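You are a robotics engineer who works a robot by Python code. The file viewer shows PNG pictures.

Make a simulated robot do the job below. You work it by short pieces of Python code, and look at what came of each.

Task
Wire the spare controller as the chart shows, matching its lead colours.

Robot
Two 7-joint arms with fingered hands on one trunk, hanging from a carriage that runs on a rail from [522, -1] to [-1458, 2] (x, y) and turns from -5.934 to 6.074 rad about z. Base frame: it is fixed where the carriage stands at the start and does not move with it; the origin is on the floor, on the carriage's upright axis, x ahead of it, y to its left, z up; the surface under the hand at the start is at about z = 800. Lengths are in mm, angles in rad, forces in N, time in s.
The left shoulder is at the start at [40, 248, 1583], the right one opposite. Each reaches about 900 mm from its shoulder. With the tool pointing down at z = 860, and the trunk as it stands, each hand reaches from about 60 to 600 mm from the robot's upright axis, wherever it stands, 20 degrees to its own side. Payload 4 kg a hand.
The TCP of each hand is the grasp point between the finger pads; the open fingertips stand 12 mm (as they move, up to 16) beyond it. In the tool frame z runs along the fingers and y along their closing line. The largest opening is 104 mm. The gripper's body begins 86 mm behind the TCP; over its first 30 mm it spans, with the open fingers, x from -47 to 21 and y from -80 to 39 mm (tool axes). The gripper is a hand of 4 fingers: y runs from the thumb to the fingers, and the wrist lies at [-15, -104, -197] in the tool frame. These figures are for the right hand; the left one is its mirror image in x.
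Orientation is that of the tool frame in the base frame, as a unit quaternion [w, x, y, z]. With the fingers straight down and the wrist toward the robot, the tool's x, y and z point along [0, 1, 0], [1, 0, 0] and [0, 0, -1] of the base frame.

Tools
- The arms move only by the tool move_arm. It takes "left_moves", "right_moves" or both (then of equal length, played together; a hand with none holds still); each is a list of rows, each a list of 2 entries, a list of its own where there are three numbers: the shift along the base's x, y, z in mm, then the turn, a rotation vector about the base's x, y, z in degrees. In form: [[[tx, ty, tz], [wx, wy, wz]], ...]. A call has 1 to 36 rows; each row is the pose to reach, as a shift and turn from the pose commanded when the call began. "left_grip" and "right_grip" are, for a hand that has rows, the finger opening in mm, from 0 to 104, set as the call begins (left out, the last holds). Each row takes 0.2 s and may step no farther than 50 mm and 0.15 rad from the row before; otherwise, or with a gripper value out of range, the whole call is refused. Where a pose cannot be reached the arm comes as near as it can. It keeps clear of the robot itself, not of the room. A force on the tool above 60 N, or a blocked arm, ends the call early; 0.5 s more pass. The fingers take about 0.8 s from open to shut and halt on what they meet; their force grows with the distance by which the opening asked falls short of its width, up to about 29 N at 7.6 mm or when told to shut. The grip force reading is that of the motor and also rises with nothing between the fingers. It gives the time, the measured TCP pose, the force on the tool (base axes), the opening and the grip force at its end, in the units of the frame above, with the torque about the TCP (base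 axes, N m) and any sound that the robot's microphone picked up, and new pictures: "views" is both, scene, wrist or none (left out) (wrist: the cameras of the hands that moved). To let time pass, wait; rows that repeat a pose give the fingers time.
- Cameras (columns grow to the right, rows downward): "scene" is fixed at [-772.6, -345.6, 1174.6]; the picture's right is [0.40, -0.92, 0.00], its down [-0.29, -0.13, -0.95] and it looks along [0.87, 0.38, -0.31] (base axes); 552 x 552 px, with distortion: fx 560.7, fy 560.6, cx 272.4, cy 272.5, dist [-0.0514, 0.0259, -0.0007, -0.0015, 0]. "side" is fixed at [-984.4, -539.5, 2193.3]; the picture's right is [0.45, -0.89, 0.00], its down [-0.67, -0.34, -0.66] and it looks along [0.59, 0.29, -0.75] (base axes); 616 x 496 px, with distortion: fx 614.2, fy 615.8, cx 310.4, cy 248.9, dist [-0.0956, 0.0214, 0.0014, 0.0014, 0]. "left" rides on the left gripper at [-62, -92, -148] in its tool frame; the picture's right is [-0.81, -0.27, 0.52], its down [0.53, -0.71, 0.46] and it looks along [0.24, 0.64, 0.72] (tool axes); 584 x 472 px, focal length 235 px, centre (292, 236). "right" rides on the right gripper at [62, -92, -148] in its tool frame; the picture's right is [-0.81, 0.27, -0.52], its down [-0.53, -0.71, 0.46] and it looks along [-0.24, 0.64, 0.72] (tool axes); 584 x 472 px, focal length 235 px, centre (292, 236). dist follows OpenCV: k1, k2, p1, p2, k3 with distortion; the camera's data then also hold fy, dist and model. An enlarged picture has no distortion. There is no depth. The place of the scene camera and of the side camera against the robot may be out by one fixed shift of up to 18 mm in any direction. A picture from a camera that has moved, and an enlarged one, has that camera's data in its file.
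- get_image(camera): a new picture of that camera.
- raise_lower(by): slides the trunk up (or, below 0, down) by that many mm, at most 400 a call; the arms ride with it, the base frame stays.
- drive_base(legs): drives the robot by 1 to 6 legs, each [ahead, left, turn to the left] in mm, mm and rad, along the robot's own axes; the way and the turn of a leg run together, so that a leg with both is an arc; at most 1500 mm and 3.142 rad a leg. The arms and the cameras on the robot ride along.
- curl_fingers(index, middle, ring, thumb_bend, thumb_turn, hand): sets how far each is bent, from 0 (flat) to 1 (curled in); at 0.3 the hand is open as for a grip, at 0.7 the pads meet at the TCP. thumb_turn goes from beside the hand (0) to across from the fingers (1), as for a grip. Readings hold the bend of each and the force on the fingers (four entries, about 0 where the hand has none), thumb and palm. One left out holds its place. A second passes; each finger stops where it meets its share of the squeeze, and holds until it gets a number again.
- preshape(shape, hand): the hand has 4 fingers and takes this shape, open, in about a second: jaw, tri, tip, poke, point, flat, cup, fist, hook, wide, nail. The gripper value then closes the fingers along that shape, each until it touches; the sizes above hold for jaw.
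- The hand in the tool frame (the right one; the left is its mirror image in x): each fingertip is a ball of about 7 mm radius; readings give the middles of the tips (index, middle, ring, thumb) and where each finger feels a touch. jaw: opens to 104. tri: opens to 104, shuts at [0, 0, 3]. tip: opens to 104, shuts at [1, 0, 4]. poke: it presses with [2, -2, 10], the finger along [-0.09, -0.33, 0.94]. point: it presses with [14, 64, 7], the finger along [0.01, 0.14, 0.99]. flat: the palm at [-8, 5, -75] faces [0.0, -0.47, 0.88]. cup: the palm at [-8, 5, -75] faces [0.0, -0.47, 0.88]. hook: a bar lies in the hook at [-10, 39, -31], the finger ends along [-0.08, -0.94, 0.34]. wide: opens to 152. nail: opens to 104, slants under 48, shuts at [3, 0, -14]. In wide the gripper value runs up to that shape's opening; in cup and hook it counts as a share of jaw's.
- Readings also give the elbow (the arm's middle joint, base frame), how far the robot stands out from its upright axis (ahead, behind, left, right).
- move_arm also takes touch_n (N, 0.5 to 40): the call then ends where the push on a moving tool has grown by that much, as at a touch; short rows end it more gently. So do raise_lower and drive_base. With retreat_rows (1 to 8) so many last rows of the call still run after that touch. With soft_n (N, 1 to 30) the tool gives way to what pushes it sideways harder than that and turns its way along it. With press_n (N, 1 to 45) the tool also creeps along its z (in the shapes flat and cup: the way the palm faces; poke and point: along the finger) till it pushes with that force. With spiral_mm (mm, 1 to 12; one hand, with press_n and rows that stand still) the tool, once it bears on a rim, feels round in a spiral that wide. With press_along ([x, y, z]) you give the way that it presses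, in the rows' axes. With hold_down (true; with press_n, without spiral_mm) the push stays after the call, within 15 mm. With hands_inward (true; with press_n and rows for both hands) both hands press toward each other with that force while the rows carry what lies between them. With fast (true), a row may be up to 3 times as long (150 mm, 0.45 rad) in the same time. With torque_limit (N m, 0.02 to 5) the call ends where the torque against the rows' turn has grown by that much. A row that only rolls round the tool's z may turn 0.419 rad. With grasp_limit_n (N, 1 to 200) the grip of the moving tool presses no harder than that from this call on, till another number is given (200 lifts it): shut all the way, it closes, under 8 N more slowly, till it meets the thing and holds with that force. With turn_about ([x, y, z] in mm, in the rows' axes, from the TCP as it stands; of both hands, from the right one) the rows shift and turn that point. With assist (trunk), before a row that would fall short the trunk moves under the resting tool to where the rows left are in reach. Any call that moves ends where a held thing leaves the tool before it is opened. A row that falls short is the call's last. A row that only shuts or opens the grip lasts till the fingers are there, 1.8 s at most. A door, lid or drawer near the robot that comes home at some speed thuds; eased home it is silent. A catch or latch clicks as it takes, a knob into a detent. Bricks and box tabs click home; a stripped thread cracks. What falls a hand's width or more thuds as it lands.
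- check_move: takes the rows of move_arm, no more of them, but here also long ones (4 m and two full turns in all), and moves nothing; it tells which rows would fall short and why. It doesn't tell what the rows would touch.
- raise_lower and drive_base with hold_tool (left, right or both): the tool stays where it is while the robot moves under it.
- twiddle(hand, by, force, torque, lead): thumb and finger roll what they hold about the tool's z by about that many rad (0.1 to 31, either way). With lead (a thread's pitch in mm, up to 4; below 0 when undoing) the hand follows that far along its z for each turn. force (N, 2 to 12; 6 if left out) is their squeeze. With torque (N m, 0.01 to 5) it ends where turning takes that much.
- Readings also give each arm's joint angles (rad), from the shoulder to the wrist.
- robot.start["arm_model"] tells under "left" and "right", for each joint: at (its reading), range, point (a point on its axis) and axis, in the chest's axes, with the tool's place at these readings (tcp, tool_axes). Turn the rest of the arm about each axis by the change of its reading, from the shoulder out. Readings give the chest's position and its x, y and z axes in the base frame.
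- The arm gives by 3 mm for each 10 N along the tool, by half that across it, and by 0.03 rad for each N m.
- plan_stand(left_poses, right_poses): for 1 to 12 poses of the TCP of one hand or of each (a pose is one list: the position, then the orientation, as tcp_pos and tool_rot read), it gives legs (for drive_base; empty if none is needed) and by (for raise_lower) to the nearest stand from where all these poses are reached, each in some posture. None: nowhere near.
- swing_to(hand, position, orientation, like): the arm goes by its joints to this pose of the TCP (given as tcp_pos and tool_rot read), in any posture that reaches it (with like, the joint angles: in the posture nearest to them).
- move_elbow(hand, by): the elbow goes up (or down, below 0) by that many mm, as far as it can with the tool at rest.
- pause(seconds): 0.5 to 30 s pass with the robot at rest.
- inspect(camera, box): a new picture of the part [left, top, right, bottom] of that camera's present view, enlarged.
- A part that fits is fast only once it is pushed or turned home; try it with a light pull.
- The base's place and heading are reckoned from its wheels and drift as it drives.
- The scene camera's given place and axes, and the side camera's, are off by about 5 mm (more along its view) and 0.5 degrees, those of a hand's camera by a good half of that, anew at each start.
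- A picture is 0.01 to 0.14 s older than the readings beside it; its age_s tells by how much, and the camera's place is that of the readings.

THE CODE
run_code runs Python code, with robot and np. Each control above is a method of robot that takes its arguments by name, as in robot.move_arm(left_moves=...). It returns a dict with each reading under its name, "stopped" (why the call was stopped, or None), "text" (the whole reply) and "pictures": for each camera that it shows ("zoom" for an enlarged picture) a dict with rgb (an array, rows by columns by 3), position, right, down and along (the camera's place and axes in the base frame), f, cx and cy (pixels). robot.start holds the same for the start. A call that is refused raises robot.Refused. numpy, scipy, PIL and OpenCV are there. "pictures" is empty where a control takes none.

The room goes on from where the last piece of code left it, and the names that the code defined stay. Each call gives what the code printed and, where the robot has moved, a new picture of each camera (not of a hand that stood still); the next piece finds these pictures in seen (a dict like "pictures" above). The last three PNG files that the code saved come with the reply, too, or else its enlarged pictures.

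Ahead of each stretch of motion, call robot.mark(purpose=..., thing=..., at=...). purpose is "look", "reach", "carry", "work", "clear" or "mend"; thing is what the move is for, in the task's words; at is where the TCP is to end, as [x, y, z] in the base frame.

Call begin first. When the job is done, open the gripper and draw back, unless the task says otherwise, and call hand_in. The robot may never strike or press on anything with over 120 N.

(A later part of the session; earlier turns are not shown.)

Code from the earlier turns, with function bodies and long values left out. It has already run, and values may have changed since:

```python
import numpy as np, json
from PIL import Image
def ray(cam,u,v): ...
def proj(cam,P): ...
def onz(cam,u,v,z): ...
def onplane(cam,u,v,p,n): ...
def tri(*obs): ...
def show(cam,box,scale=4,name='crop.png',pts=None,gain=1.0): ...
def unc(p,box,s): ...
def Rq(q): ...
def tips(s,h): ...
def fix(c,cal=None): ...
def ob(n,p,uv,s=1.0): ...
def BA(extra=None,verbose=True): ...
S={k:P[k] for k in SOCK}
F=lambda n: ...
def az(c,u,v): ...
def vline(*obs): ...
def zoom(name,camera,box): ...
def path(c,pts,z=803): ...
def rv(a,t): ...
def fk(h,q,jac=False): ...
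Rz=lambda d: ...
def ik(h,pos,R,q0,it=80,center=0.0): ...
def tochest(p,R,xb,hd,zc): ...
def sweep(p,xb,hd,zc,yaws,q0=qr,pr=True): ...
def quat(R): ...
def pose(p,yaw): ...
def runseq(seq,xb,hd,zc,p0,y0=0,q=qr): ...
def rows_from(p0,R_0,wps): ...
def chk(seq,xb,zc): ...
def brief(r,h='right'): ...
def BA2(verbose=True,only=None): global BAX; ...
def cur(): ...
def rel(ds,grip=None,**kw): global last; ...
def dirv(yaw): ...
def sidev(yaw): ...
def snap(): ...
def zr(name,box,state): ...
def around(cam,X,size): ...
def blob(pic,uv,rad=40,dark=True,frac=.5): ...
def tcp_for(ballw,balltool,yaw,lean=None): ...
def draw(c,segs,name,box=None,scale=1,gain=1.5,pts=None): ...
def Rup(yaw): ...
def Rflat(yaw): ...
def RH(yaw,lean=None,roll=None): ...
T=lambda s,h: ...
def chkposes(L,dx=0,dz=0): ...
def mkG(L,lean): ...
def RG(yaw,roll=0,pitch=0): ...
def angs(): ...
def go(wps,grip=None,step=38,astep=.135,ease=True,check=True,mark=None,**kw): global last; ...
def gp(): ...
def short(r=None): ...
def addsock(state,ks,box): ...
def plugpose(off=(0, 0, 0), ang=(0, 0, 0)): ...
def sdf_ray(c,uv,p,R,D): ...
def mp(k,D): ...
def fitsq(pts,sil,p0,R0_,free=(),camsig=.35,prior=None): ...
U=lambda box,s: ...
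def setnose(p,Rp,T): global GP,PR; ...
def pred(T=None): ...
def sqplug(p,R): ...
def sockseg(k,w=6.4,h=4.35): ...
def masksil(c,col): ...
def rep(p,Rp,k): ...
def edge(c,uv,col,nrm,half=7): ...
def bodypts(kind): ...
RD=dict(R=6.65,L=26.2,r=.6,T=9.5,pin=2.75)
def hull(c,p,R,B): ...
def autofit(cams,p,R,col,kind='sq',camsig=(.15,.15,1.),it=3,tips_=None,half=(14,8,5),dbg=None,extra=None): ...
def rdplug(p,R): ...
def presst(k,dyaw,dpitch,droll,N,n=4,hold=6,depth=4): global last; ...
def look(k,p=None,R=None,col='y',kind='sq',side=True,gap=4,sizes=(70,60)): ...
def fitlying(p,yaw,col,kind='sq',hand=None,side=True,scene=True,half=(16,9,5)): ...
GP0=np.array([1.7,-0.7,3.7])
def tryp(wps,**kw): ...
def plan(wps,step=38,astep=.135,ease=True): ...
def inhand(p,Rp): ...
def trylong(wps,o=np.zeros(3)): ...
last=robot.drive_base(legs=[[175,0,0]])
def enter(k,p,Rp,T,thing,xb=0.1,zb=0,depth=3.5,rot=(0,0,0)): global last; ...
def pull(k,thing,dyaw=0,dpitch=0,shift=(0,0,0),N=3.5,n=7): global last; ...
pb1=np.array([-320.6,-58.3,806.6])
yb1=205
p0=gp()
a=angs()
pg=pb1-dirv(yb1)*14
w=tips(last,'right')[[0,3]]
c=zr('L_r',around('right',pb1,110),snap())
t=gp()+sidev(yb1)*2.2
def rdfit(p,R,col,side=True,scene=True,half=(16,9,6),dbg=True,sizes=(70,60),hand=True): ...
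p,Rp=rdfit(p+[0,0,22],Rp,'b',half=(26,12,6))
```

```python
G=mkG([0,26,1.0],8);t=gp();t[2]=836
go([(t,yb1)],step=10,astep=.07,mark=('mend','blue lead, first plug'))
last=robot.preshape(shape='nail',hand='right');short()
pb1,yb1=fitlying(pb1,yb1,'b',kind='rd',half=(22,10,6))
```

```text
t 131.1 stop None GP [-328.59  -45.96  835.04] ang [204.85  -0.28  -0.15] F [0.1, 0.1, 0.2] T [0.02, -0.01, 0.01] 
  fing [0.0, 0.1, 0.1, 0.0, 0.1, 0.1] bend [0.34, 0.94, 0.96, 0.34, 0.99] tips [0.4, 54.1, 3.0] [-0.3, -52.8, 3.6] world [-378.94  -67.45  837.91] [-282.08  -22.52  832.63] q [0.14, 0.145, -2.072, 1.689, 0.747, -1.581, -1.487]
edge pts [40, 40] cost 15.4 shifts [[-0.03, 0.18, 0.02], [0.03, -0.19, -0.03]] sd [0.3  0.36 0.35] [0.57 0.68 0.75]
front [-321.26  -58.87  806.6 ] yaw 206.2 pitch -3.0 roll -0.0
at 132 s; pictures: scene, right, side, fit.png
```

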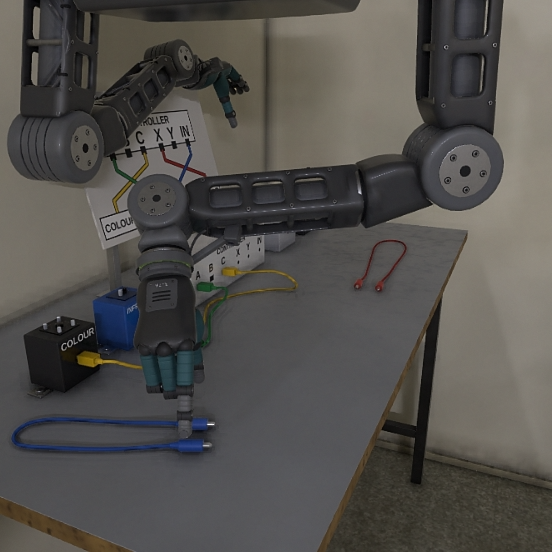

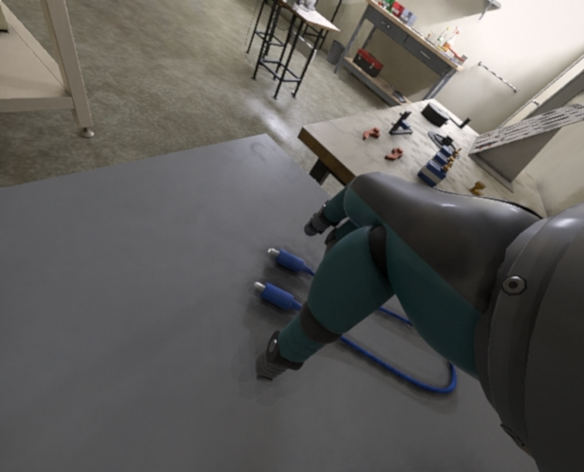

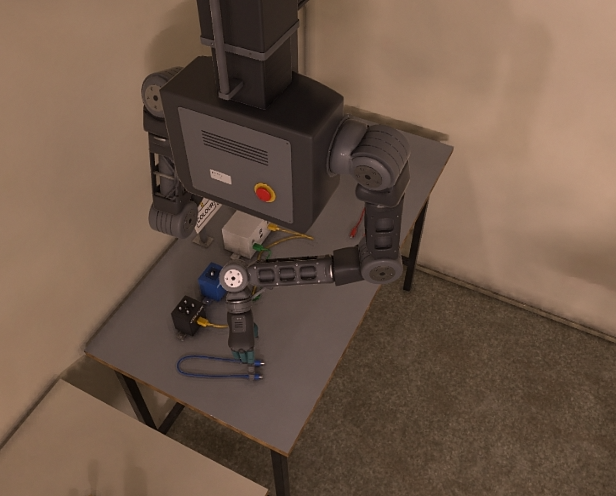

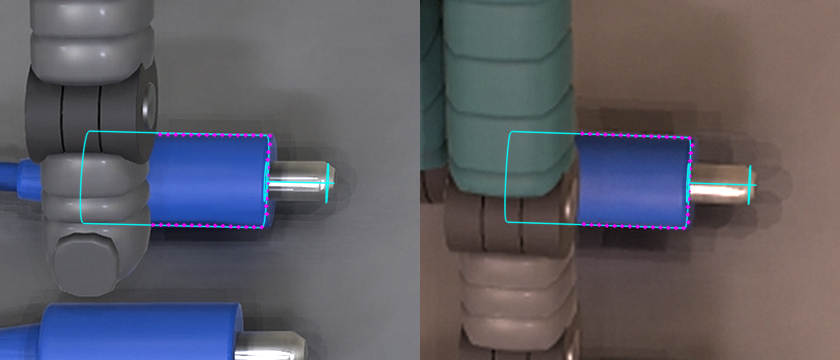

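```python
yb1=205;pb1[2]=806.6
t=pb1-dirv(yb1)*15.5;t[2]=821
go([(t,yb1)],grip=24,step=7,mark=('reach','blue lead, first plug'));short();print(last['right_grip_width'],last['right_fingertips'])
w=tips(last,'right')[[0,3]];print((w-pb1)@sidev(yb1),(w-pb1)@dirv(yb1))
c=zoom('L_sc','scene',around('scene',pb1+[0,0,15],90));draw(c,[],'a.png',pts=w)
c=zr('L_r',[245,215,365,312],snap());draw(c,rdplug(pb1,Rup(yb1)),'b.png',pts=w)
c=zoom('L_si','side',around('side',pb1+[0,0,15],70));draw(c,[],'c.png',pts=w)
```

```text
t 132.8 stop None GP [-327.45  -45.85  820.55] ang [204.9    0.29  -0.11] F [0.2, -0.4, -0.9] T [0.03, -0.02, 0.02] 
  fing [0.0, 0.0, 0.0, 0.0, 0.0, 0.0] bend [0.7, 0.93, 0.95, 0.43, 1.0] tips [1.3, 21.9, -13.6] [2.1, -24.0, -15.0] world [-348.63  -52.5   838.36] [-306.63  -33.93  838.35] q [0.134, 0.134, -2.075, 1.642, 0.738, -1.553, -1.508]
34.7 [[1.3, 21.9, -13.6], [-9.1, -3.9, -47.0], [-24.5, -6.7, -56.8], [2.1, -24.0, -15.0]]
[ 22.11 -23.81] [-17.34 -16.42]
at 133 s; pictures: scene, right, side, a.png, b.png, c.png
```

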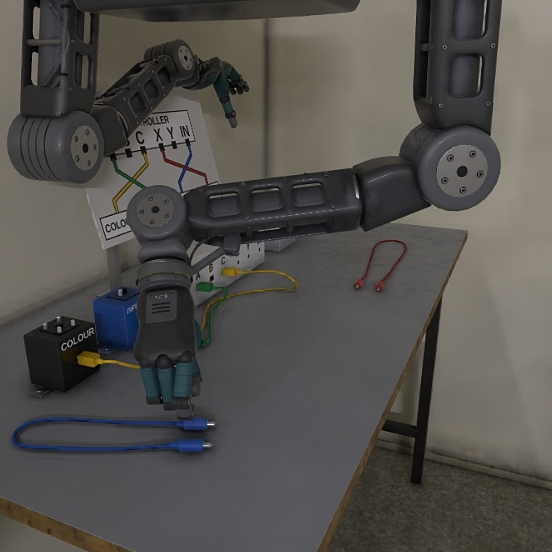

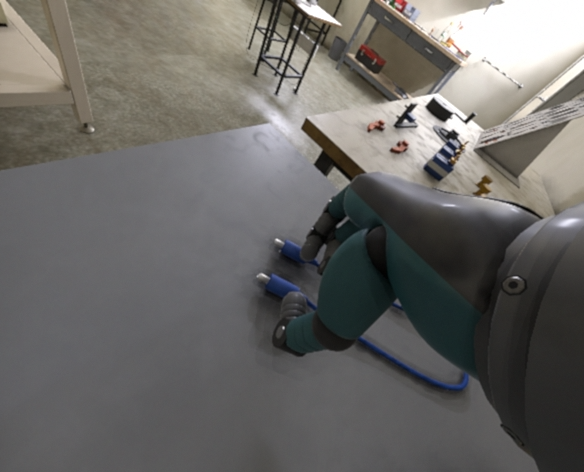

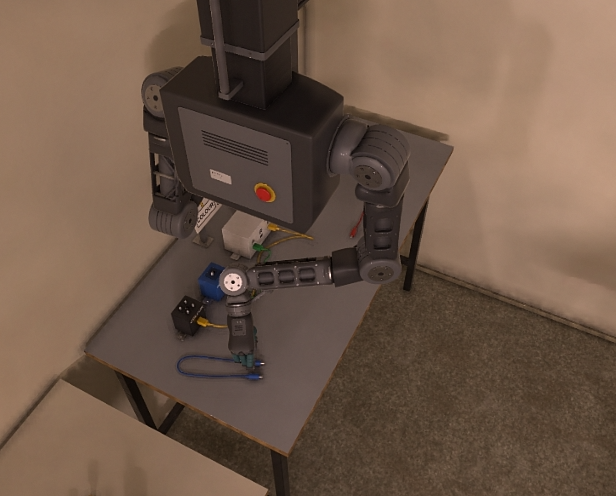

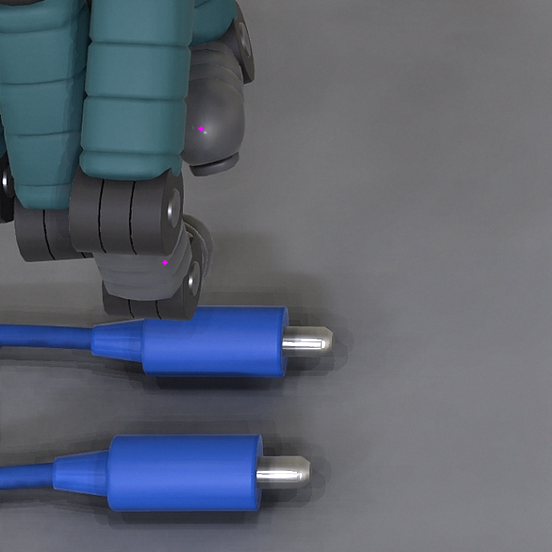

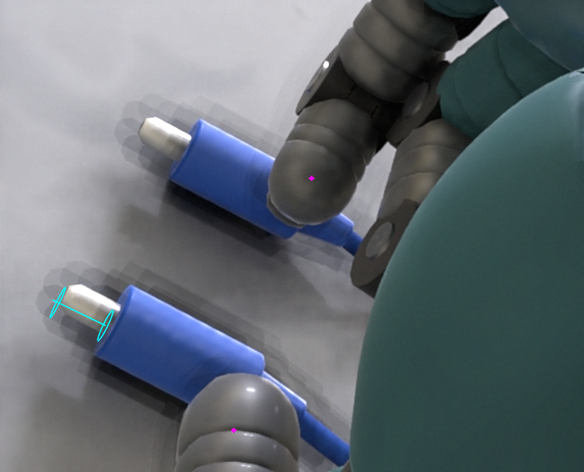

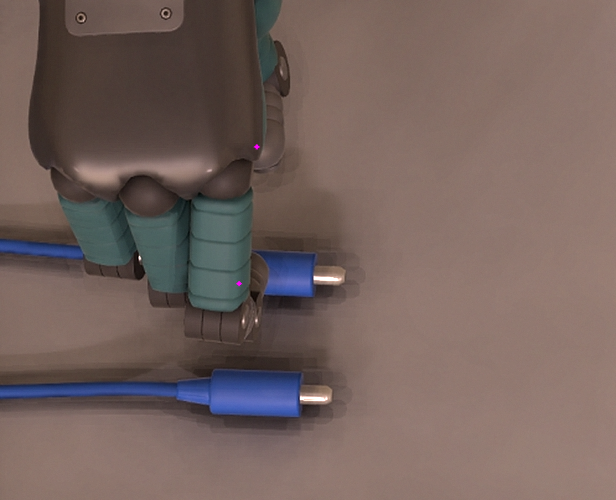

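```python
c1,c2=F('L_sc'),F('L_si');p0,R_0=cur()
for n,a,b in [('DIP',(195,281),(256,321)),('PIP',(174,208),(246,322)),('IP',(243,40),(283,68))]:
    X,e=tri((c1,*a),(c2,*b));print(n,X,e,'tool',R_0.T@(X-p0),'side',(X-pb1)@sidev(yb1),'along',(X-pb1)@dirv(yb1))
pb2,yb2=fitlying(np.array([-357.5,-75,806.6]),205,'b',kind='rd',half=(22,10,6));print((pb2-pb1)@sidev(yb1),(pb2-pb1)@dirv(yb1))
```

```text
DIP [-359.95  -65.79  844.74] [0.35, 0.35] tool [  9.41  37.92 -18.39] side 37.980914427631745 along -10.078744977716173
PIP [-372.53  -71.25  867.84] [0.08, 0.08] tool [ 12.25  52.38 -40.84] side 51.68902835513876 along -10.445746904662295
IP [-282.76  -29.42  844.19] [0.21, 0.21] tool [  8.79 -47.37 -20.75] side -47.344232704054455 along -10.415946668814009
edge pts [62, 63] cost 31.9 shifts [[-0.02, 0.17, 0.03], [0.02, -0.17, -0.04]] sd [0.28 0.3  0.35] [0.57 0.36 0.41]
front [-357.67  -75.04  806.6 ] yaw 206.0 pitch -1.7 roll 0.0
39.824988500857685 -0.7275163946972676
at 133 s; pictures: fit.png
```

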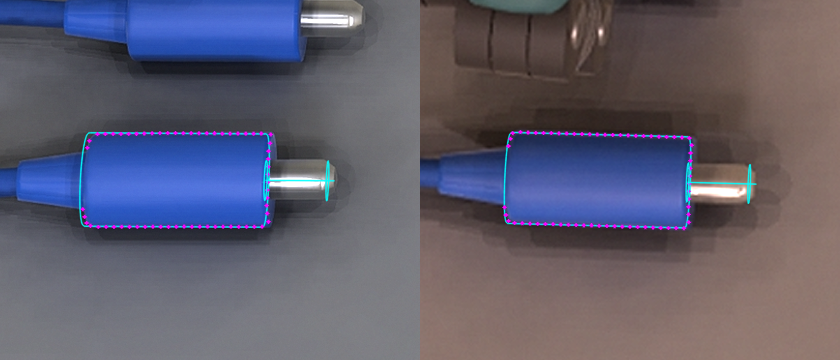

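```python
GPN=np.array([1.7,-1.0,-14.3]);GP=GPN.copy();t=gp()+sidev(yb1)*.8+dirv(yb1)*.5;t[2]=824
go([(t,yb1)],grip=13,step=7,mark=('reach','blue lead, first plug'));short();print(last['right_grip_width'])
w=tips(last,'right')[[0,3]];print((w-pb1)@sidev(yb1),(w-pb1)@dirv(yb1))
c=zr('L_r',[245,215,365,312],snap());draw(c,rdplug(pb1,Rup(yb1)),'b.png',pts=w)
```

```text
t 134.2 stop None GP [-327.46  -42.89  823.14] ang [205.43  -0.22  -0.23] F [-0.5, 1.0, -0.1] T [0.01, 0.02, 0.02] 
  fing [0.1, 0.0, 0.0, 0.0, 0.0, 0.0] bend [0.73, 0.93, 0.95, 0.5, 1.0] tips [3.0, 13.2, -13.1] [2.7, -14.4, -14.8] world [-339.72  -50.25  822.73] [-314.92  -38.03  823.21] q [0.127, 0.124, -2.075, 1.585, 0.747, -1.525, -1.545]
12.3
[ 13.09 -14.56] [-15.61 -16.2 ]
at 134 s; pictures: scene, right, side, b.png
```

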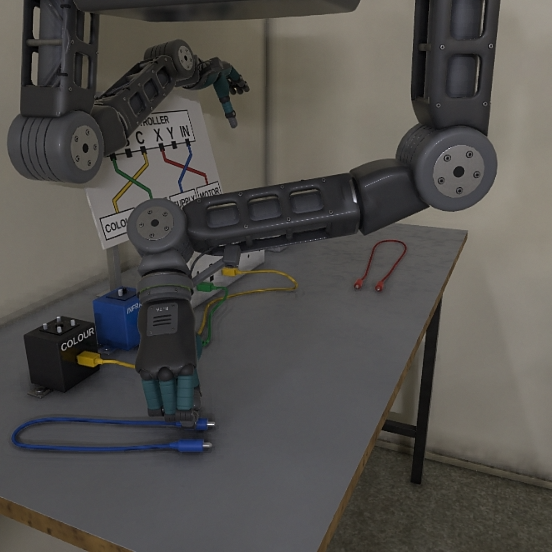

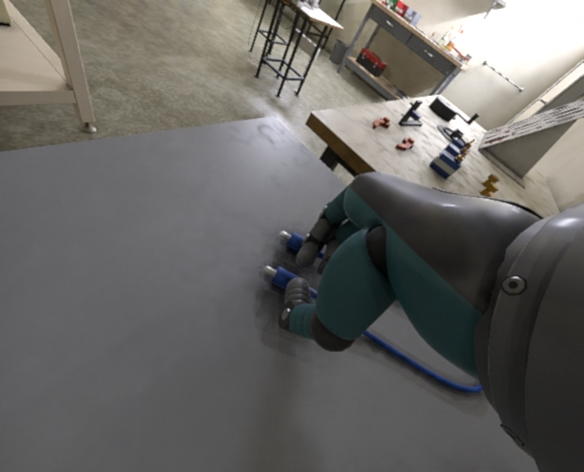

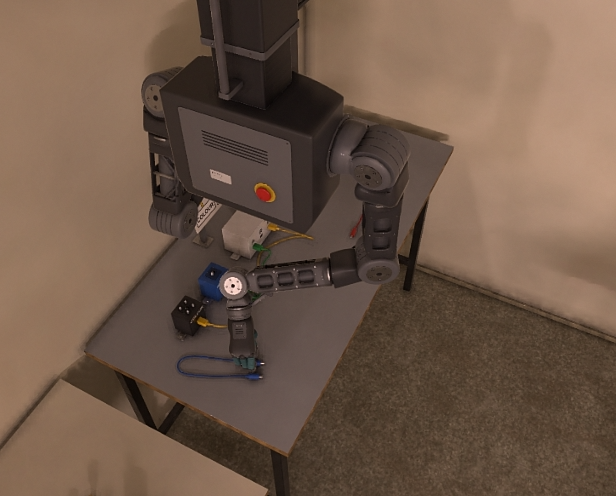

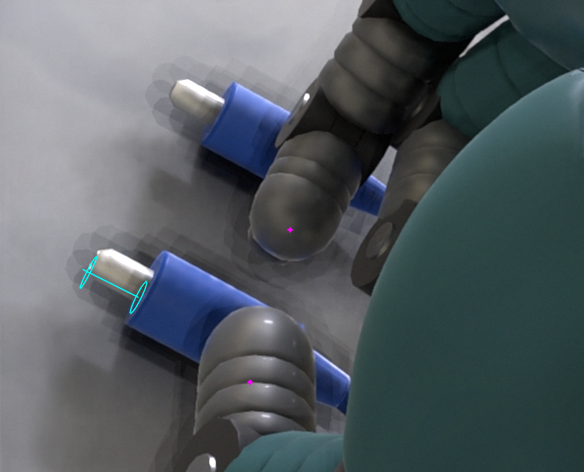

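```python
GPN=np.array([2.8,-.7,-14.0]);GP=GPN.copy();t=gp()-sidev(yb1)*.5;t[2]=810.5
go([(t,yb1)],grip=17.5,step=6,mark=('reach','blue lead, first plug'));short()
rel([[0,0,0]]*3,press_n=3,press_along=[0,0,-1]);short()
c=zr('L_r',[245,215,365,312],snap());Image.fromarray(c['rgb']).save('a.png')
```

```text
t 135.4 stop None GP [-327.25  -45.18  812.33] ang [204.91   0.35   0.4 ] F [0.4, 0.6, 0.1] T [0.03, 0.0, 0.02] 
  fing [0.8, 0.1, 0.1, 0.1, 0.1, 0.0] bend [0.73, 0.93, 0.95, 0.5, 1.0] tips [2.5, 15.7, -13.6] [2.8, -16.0, -14.8] world [-342.26  -51.79  812.41] [-313.37  -38.7   812.63] q [0.12, 0.115, -2.075, 1.541, 0.74, -1.503, -1.552]
t 136.4 stop None GP [-327.05  -44.58  808.33] ang [204.91   0.35   0.4 ] F [0.3, -0.5, 0.0] T [-0.05, 0.01, 0.01] 
  fing [0.1, 0.0, 0.0, 0.0, 0.0, 0.1] bend [0.73, 0.93, 0.95, 0.5, 1.0] tips [2.5, 15.7, -13.6] [2.8, -16.0, -14.8] world [-342.06  -51.19  808.41] [-313.17  -38.1   808.63] q [0.119, 0.113, -2.075, 1.529, 0.74, -1.496, -1.559]
at 136 s; pictures: scene, right, side, a.png
```

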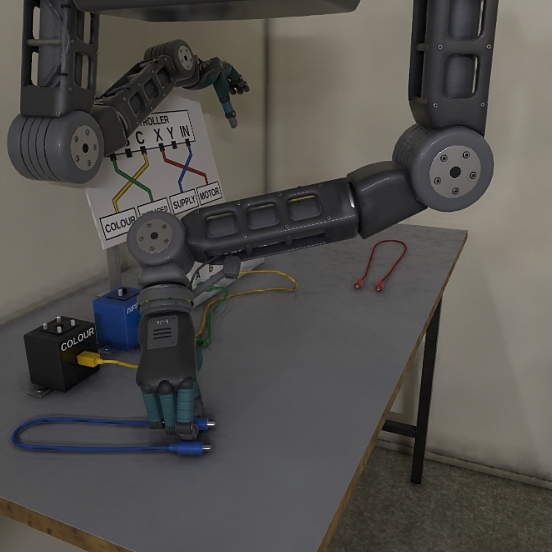

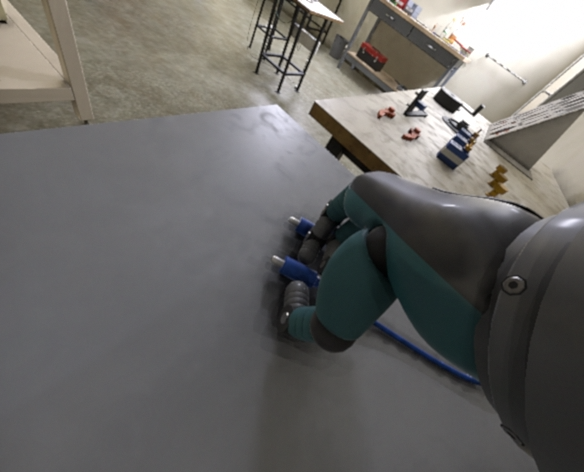

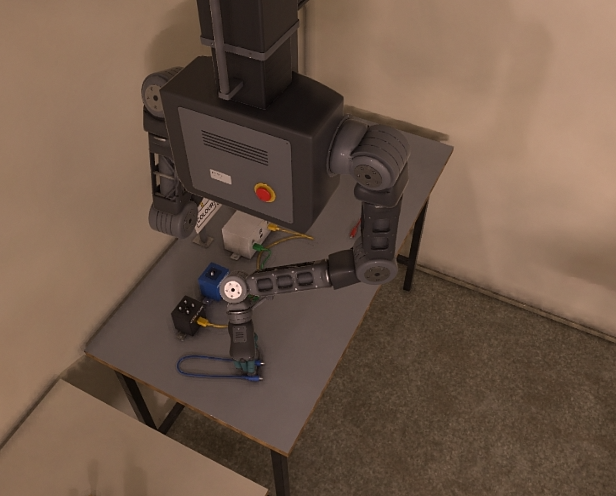

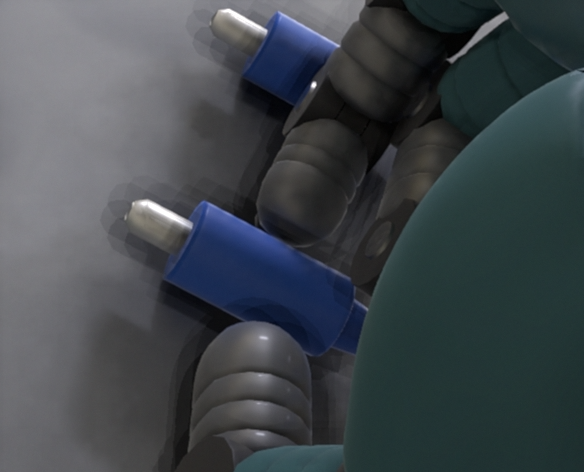

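```python
rel([[0,0,0]]*3,press_n=3.5,press_along=[0,0,-1]);short()
rel([[0,0,0]]*2,grip=0,grasp_limit_n=6,press_n=3.5,press_along=[0,0,-1]);short();print(last['right_gripper_force'],last['right_grip_width'],last['right_touch'] if 'right_touch' in last else '')
p,Rp=rdfit(pb1,Rup(yb1),'b');Rg=cur()[1]@G.T;print(p,Rg.T@(p-gp()),Rg.T@Rp[:,0])
```

```text
t 137.2 stop None GP [-327.54  -43.82  807.03] ang [204.91   0.38   0.24] F [0.1, 0.1, 4.1] T [0.02, -0.05, -0.01] 
  fing [0.0, 0.0, 0.0, 0.0, 4.0, 0.0] bend [0.73, 0.93, 0.95, 0.5, 1.0] tips [2.5, 15.7, -13.6] [2.8, -16.0, -14.8] world [-342.56  -50.43  807.1 ] [-313.66  -37.34  807.34] q [0.119, 0.112, -2.075, 1.525, 0.738, -1.492, -1.56]
t 138.5 stop None GP [-327.25  -43.78  807.53] ang [204.91   0.35   0.4 ] F [0.6, -0.7, 1.8] T [0.01, -0.04, 0.01] 
  fing [4.3, 0.1, 0.1, 0.0, 6.1, 0.0] bend [0.74, 0.97, 0.99, 0.5, 1.0] tips [4.4, 10.9, -15.0] [2.8, -13.2, -16.1] world [-337.16  -49.89  809.12] [-315.95  -38.27  809.21] q [0.119, 0.112, -2.075, 1.522, 0.738, -1.491, -1.562]
6.6 8.7 [[3.8, 6.0, -15.1], None, None, [1.2, -9.2, -13.4]]
edge pts [33, 35, 39] cost 29.3 shifts [[-0.02, 0.02, -0.02], [0.04, -0.02, 0.01], [-1.64, 0.24, 0.3]] sd [0.29 0.21 0.35] [0.57 0.35 0.42]
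[-320.11  -58.98  807.03] [-0.07 16.79 -0.62] [-0.02  1.    0.  ]
at 139 s; pictures: scene, right, side, fit.png
```

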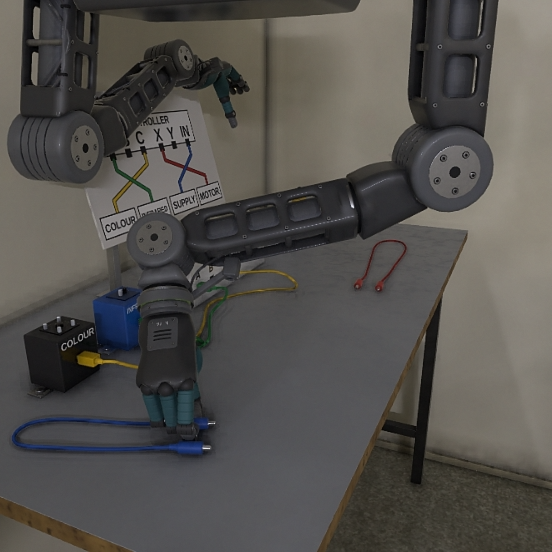

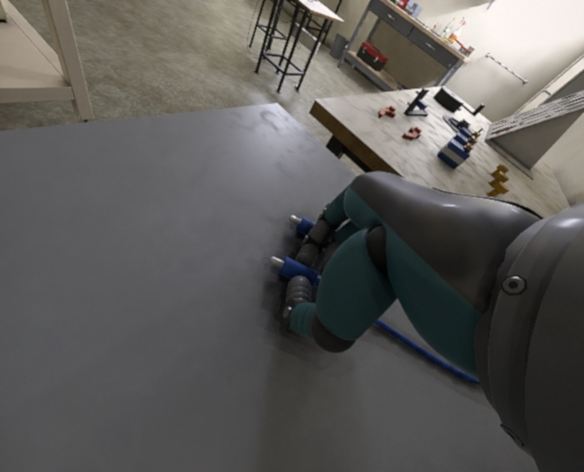

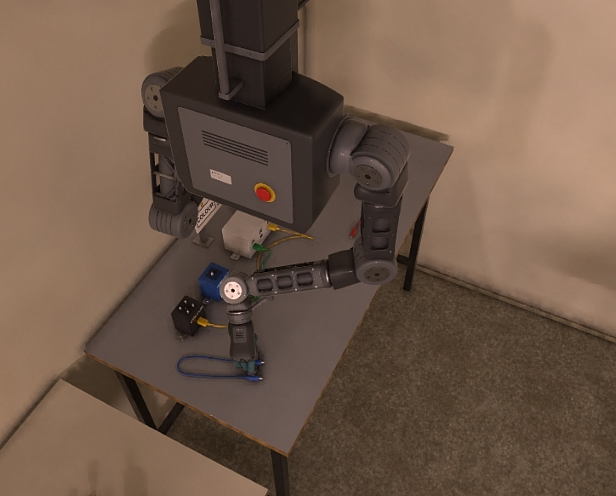

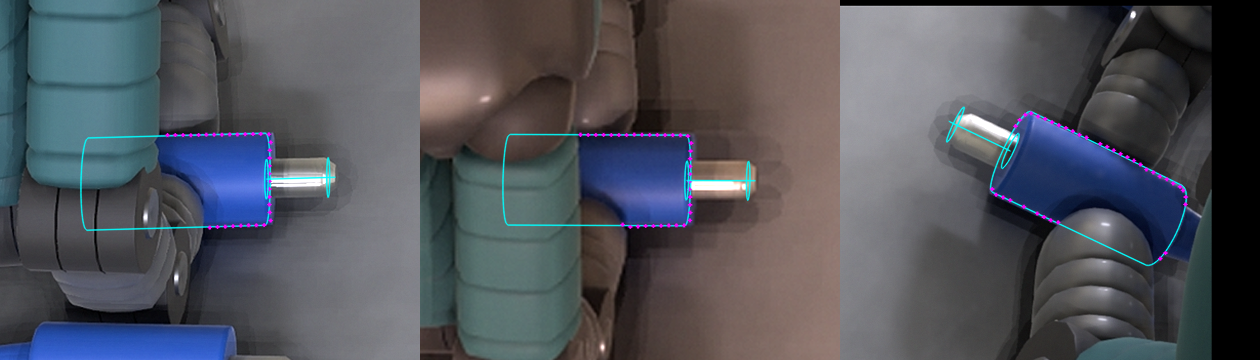

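```python
robot.mark(purpose='carry',thing='blue lead to SUPPLY',at=(cur()[0]+[0,0,12]).round(1).tolist())
rel([[0,0,4],[0,0,8],[0,0,12]],grip=0,grasp_limit_n=18);short();print(last['right_gripper_force'],last['right_grip_width'],last['right_touch'])
p,Rp=rdfit(p+[0,0,11],Rp,'b',half=(24,10,6));Rg=cur()[1]@G.T;print(p,Rg.T@(p-gp()),Rg.T@Rp[:,0])
```

```text
t 139.5 stop None GP [-326.35  -44.78  817.63] ang [204.91   0.35   0.4 ] F [-0.6, 0.4, -0.3] T [-0.01, -0.04, 0.03] 
  fing [16.3, 0.1, 0.0, 0.0, 15.6, 0.0] bend [0.75, 1.0, 1.0, 0.5, 1.0] tips [4.3, 10.3, -14.3] [2.0, -12.4, -15.7] world [-335.73  -50.66  818.5 ] [-316.1   -38.95  818.82] q [0.124, 0.12, -2.075, 1.566, 0.738, -1.517, -1.539]
17.8 6.9 [[3.0, 5.5, -13.9], None, None, [2.2, -6.7, -13.8]]
edge pts [35, 35, 38] cost 28.8 shifts [[0.02, 0.0, 0.02], [-0.0, -0.02, -0.02], [-2.12, 0.95, -0.17]] sd [0.29 0.21 0.35] [0.57 0.36 0.4 ]
[-318.98  -59.19  817.69] [-0.61 16.17 -0.05] [-0.05  1.    0.01]
at 140 s; pictures: scene, right, side, fit.png
```

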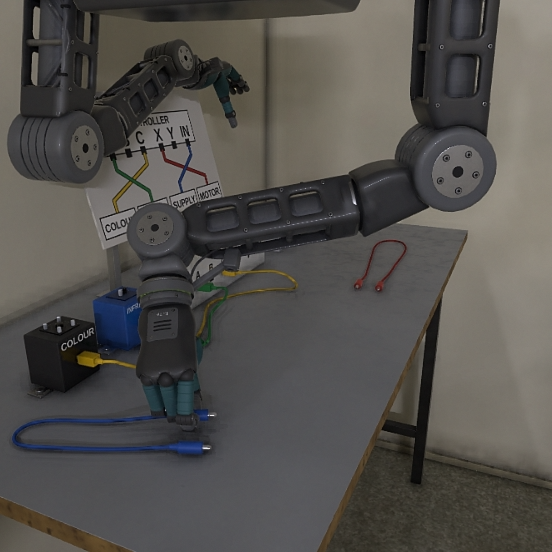

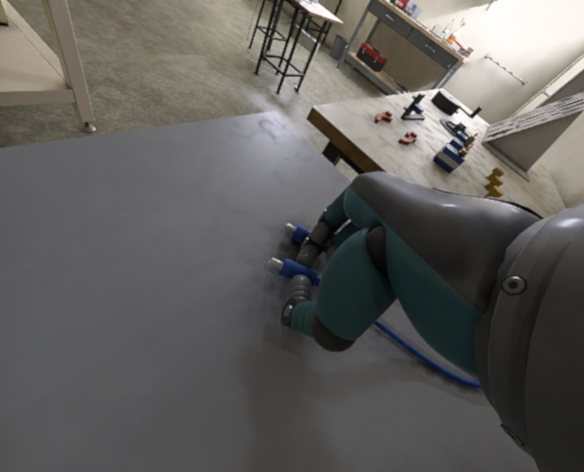

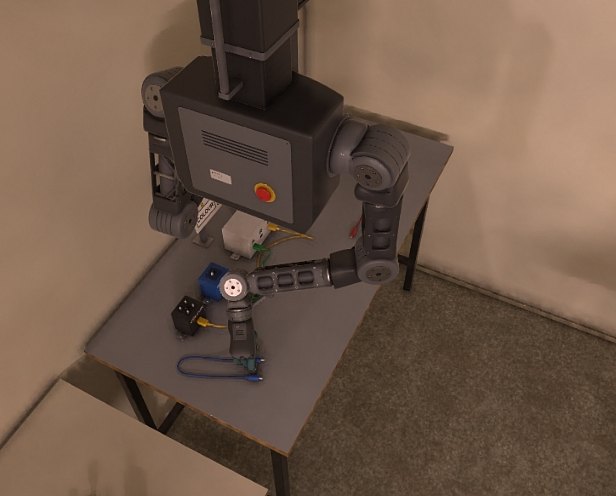

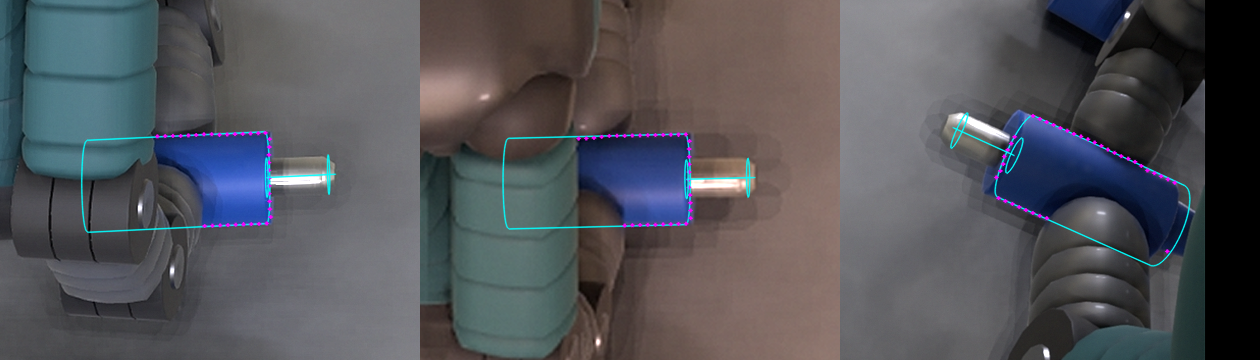

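```python
setnose(p,Rp,RD['T']);p0=gp();GPb=GP.copy()
go([(p0+[0,0,25],203),(np.array([-285,-110,890.]),175),(np.array([-250,-120,935.]),130,5)],astep=.13,mark=('carry','blue lead to SUPPLY'));short()
robot.mark(purpose='carry',thing='blue lead to SUPPLY',at=(cur()[0]+[420,0,50]).round(1).tolist())
last=robot.raise_lower(by=50);print(last['stopped'],last['left_elbow'],last['stands out'])
```

```text
t 142.4 stop None GP [-250.36 -118.67  935.51] ang [129.62   4.89  -0.19] F [1.0, 1.1, 0.1] T [0.0, 0.02, 0.0] 
  fing [15.8, 0.1, 0.0, 0.0, 15.1, 0.1] bend [0.75, 1.0, 1.0, 0.5, 1.0] tips [4.4, 9.5, -13.8] [2.0, -12.4, -15.7] world [-238.76  -94.41  935.  ] [-222.91 -109.61  937.59] q [0.051, 0.939, -1.714, 2.389, 0.422, -1.047, -0.705]
None [-194.3, 246.7, 1138.5] [551.0, 119.0, 322.0, 561.0]
at 144 s; pictures: scene, right, left, side
```

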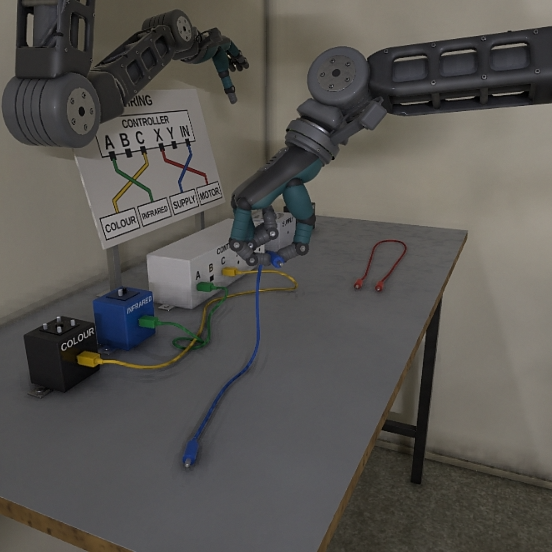

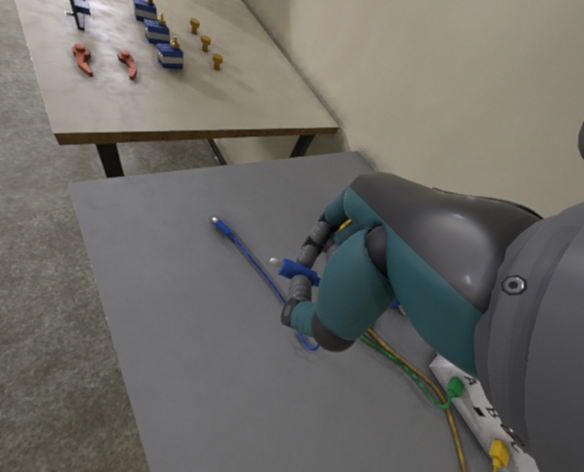

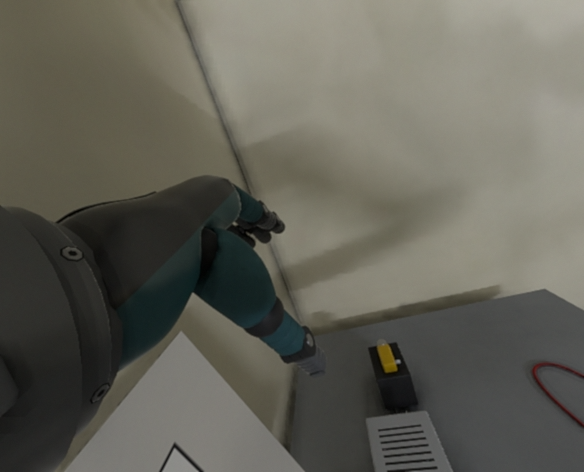

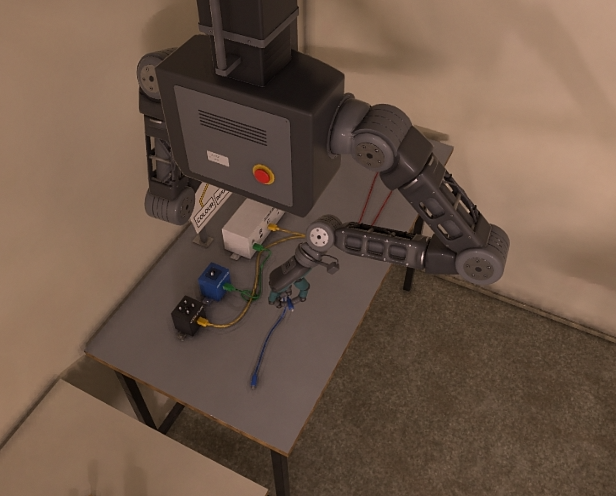

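```python
o=np.array([-370,0,0.])
print(trylong([((300,0,930),60,25),(S['SUP']+[0,10,0],0,50),((300,0,880),60,25),((30,-60,807),115),((150,50,870),40,30),(S['IN']+[0,10,0],0,50)],o))
print(trylong([((400,0,930),60,25),(S['MOT']+[0,10,0],-3,45,-6),((300,0,880),60,25),((190,-127,807),97),((150,50,870),40,30),(S['X']+[0,10,0],0,50)],o))
robot.mark(purpose='carry',thing='blue lead to SUPPLY',at=(cur()[0]+[370,0,0]).round(1).tolist())
last=robot.drive_base(legs=[[370,0,0]]);short();print(last['robot x, y, heading'],last['left_elbow'],last['left_tcp_pos'],last['left_contact_force'])
```

```text
(17, 'every row is in reach')
(16, 'every row is in reach')
t 146.2 stop None GP [ 118.08 -118.2   986.04] ang [129.77   4.99  -0.14] F [0.1, -0.7, -0.3] T [0.01, -0.02, 0.01] 
  fing [16.4, 0.0, 0.0, 0.1, 16.3, 0.0] bend [0.75, 1.0, 1.0, 0.5, 1.0] tips [7.1, 10.1, -13.2] [2.4, -11.1, -16.1] world [127.11 -95.21 985.23] [ 144.4  -108.26  988.5 ] q [0.049, 0.941, -1.712, 2.395, 0.421, -1.051, -0.707]
[214.9, 1.3, 0.003] [176.3, 247.3, 1140.8] [710.7, 239.2, 1177.6] [-0.2, 0.1, 0.0]
at 146 s; pictures: scene, right, left, side
```

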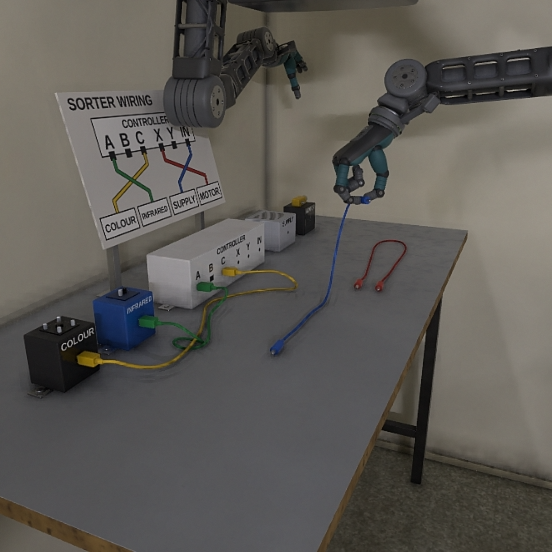

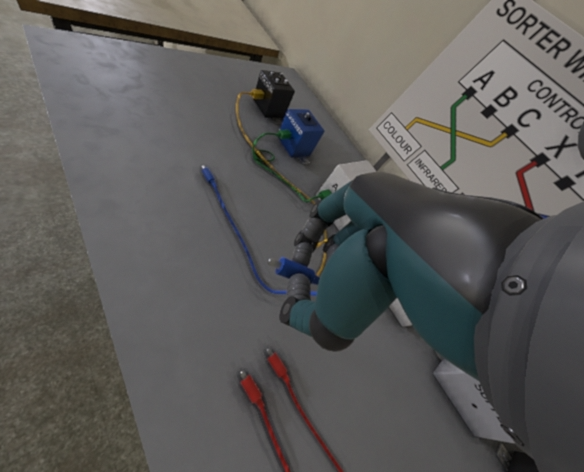

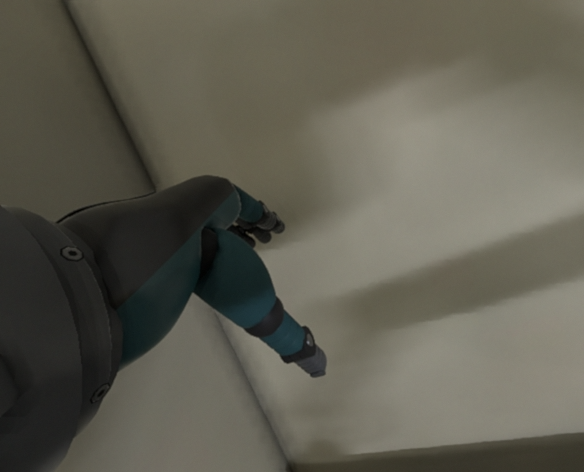

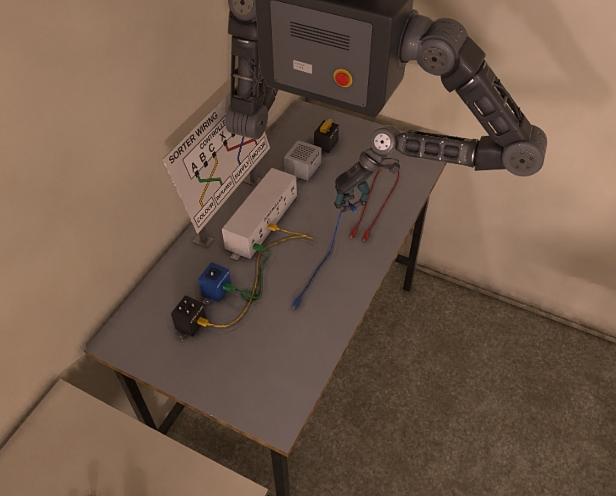

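```python
import inspect as _i
print(gp(),angs(),GP)
```

```text
[ 118.08 -118.2   986.04] [129.77   4.99  -0.14] [ 28.51  -1.93 -10.47]
at 146 s; pictures: none, as the robot has not moved
```

```python
p,R=pred(RD['T']);print(p,R,RD)
s=snap()
p2,R2=rdfit(p,R,'b')
print(p2,R2)
p0,R0=cur()
print('tool frame front',R0.T@(p2-p0),'axis',R0.T@R2[:,0],' pred',R0.T@(p-p0),R0.T@R[:,0])
from PIL import Image
Image.fromarray(robot.get_image(camera='right')['pictures']['right']['rgb']).save('r.png')
Image.fromarray(robot.get_image(camera='side')['pictures']['side']['rgb']).save('sd.png')
```

```text
[ 125.29 -111.57  985.93] [[-0.74 -0.05 -0.67]
 [-0.68  0.07  0.73]
 [ 0.01  1.   -0.08]] {'R': 6.37, 'L': 25.6, 'r': 0.3, 'T': 9.8, 'pin': 2.75}
edge pts [24, 13, 37] cost 28.8 shifts [[0.0, 0.03, 0.01], [0.02, -0.03, 0.0], [-2.27, 0.05, -2.45]] sd [0.35 0.2  0.21] [0.58 0.39 0.33]
[ 129.18 -110.99  986.01] [[-0.65  0.05 -0.76]
 [-0.75  0.15  0.65]
 [ 0.15  0.99 -0.06]]
tool frame front [ 15.47  -3.42 -12.17] axis [ 0.99 -0.17 -0.  ]  pred [ 18.81  -1.4  -11.73] [ 0.99 -0.05  0.13]
at 146 s; pictures: fit.png, r.png, sd.png
```

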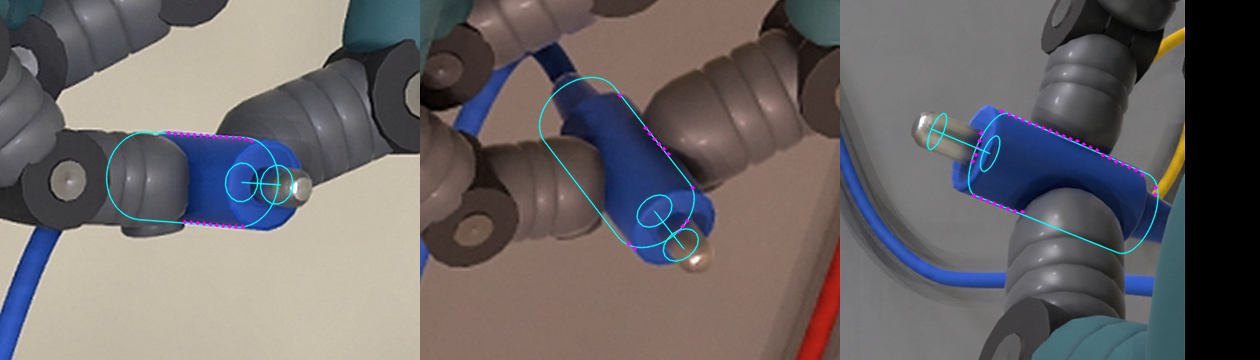

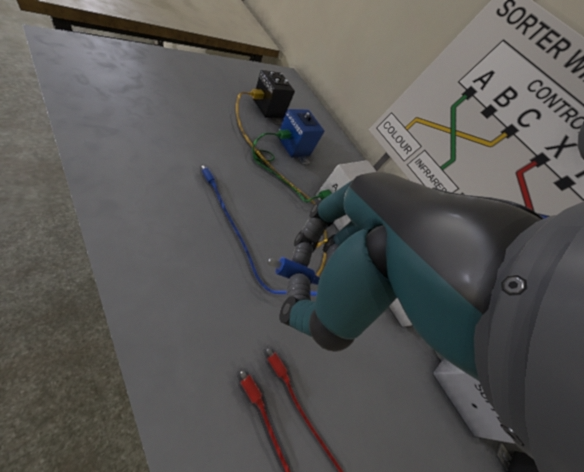

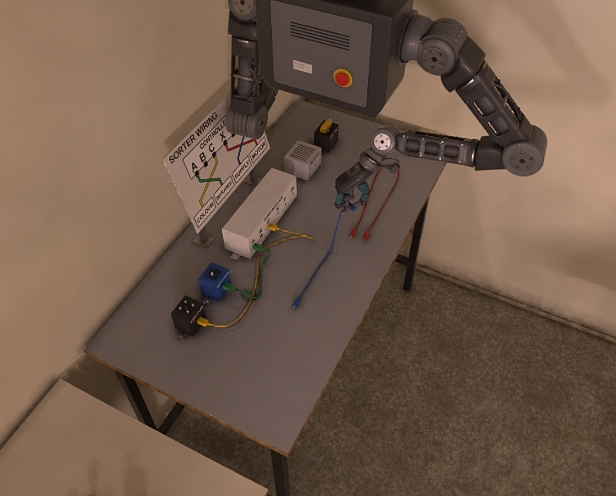

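```python
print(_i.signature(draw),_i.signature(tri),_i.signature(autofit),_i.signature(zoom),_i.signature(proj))
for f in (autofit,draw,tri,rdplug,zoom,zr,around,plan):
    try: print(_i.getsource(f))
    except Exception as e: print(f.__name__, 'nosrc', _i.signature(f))
X=p-R[:,0]*3
c1=zoom('a','scene',around('scene',X,60));c2=zoom('b','side',around('side',X,50));c3=zr('c',[240,235,323,314],snap())
```

```text
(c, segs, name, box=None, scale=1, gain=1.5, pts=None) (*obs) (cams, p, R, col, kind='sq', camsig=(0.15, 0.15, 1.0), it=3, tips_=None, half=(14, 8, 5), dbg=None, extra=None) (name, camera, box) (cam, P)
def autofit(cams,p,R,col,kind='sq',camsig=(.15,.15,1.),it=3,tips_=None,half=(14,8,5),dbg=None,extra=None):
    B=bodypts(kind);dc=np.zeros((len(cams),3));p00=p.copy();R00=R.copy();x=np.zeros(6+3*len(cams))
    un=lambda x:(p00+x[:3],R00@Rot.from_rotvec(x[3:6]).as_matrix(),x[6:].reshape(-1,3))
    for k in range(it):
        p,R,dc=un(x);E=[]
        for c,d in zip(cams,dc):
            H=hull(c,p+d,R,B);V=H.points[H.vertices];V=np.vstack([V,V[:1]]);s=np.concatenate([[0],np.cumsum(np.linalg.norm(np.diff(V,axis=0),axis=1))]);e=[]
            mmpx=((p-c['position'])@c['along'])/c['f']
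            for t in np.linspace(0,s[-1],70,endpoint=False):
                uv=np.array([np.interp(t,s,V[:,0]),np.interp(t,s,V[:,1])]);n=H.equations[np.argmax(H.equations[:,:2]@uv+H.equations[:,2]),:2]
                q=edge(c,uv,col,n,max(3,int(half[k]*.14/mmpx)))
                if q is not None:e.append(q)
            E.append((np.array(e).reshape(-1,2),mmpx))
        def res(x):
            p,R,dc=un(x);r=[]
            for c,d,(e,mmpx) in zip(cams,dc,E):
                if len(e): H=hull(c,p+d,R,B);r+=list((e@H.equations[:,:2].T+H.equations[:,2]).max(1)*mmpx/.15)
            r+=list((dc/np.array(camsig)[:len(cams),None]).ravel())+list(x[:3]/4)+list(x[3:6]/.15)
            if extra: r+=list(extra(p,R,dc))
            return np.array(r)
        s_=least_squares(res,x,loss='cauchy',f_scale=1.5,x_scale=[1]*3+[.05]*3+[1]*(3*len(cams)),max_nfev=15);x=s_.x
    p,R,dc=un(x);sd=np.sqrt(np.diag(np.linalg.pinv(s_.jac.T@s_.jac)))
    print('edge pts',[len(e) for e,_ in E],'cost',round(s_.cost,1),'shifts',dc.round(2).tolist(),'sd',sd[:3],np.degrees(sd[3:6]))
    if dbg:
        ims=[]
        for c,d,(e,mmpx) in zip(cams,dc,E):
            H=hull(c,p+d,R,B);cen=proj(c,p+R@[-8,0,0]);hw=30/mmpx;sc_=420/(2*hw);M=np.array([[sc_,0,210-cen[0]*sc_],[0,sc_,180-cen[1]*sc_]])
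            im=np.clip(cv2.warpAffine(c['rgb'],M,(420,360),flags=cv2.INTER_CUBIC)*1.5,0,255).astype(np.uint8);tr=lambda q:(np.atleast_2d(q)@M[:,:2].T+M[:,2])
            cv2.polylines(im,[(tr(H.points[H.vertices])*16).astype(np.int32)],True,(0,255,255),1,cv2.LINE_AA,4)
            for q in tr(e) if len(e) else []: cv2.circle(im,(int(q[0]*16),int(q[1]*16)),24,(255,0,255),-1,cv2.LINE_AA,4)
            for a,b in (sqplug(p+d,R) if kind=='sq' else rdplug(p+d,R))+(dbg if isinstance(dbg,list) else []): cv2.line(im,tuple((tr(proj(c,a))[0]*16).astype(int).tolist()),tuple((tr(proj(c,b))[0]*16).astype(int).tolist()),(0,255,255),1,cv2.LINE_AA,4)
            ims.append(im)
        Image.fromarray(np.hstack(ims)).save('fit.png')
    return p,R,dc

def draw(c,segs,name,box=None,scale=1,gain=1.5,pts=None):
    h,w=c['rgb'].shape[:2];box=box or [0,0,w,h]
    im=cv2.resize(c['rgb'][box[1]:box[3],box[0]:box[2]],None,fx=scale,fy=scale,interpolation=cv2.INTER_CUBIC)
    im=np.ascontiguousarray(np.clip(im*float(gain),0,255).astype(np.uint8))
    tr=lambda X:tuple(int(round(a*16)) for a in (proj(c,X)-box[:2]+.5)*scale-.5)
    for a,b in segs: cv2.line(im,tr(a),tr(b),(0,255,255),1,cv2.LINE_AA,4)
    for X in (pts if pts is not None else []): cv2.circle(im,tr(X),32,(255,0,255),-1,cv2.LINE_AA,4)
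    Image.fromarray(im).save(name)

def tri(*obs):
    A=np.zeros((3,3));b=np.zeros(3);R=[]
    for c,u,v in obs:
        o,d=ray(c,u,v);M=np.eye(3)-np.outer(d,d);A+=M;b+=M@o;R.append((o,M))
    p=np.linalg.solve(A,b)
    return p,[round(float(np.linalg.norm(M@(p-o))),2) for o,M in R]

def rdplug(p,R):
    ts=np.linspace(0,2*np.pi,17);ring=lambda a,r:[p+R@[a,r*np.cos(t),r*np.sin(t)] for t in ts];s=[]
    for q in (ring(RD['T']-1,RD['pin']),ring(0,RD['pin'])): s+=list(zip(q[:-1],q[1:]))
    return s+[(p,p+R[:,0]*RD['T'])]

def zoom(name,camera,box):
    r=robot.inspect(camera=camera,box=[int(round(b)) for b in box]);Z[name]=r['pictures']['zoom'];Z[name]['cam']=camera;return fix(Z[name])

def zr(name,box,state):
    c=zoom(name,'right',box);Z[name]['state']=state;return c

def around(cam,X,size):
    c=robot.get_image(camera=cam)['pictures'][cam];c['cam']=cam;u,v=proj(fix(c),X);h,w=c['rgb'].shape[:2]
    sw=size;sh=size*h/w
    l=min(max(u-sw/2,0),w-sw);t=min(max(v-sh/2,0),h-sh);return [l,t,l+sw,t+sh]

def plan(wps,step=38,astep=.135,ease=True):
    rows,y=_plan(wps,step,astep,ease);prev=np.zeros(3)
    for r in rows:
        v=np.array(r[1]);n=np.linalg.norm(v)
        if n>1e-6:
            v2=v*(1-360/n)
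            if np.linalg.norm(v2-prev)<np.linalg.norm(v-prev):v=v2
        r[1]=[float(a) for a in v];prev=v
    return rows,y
at 146 s; pictures: 494_zoom.png, 496_zoom.png, 497_zoom.png
```

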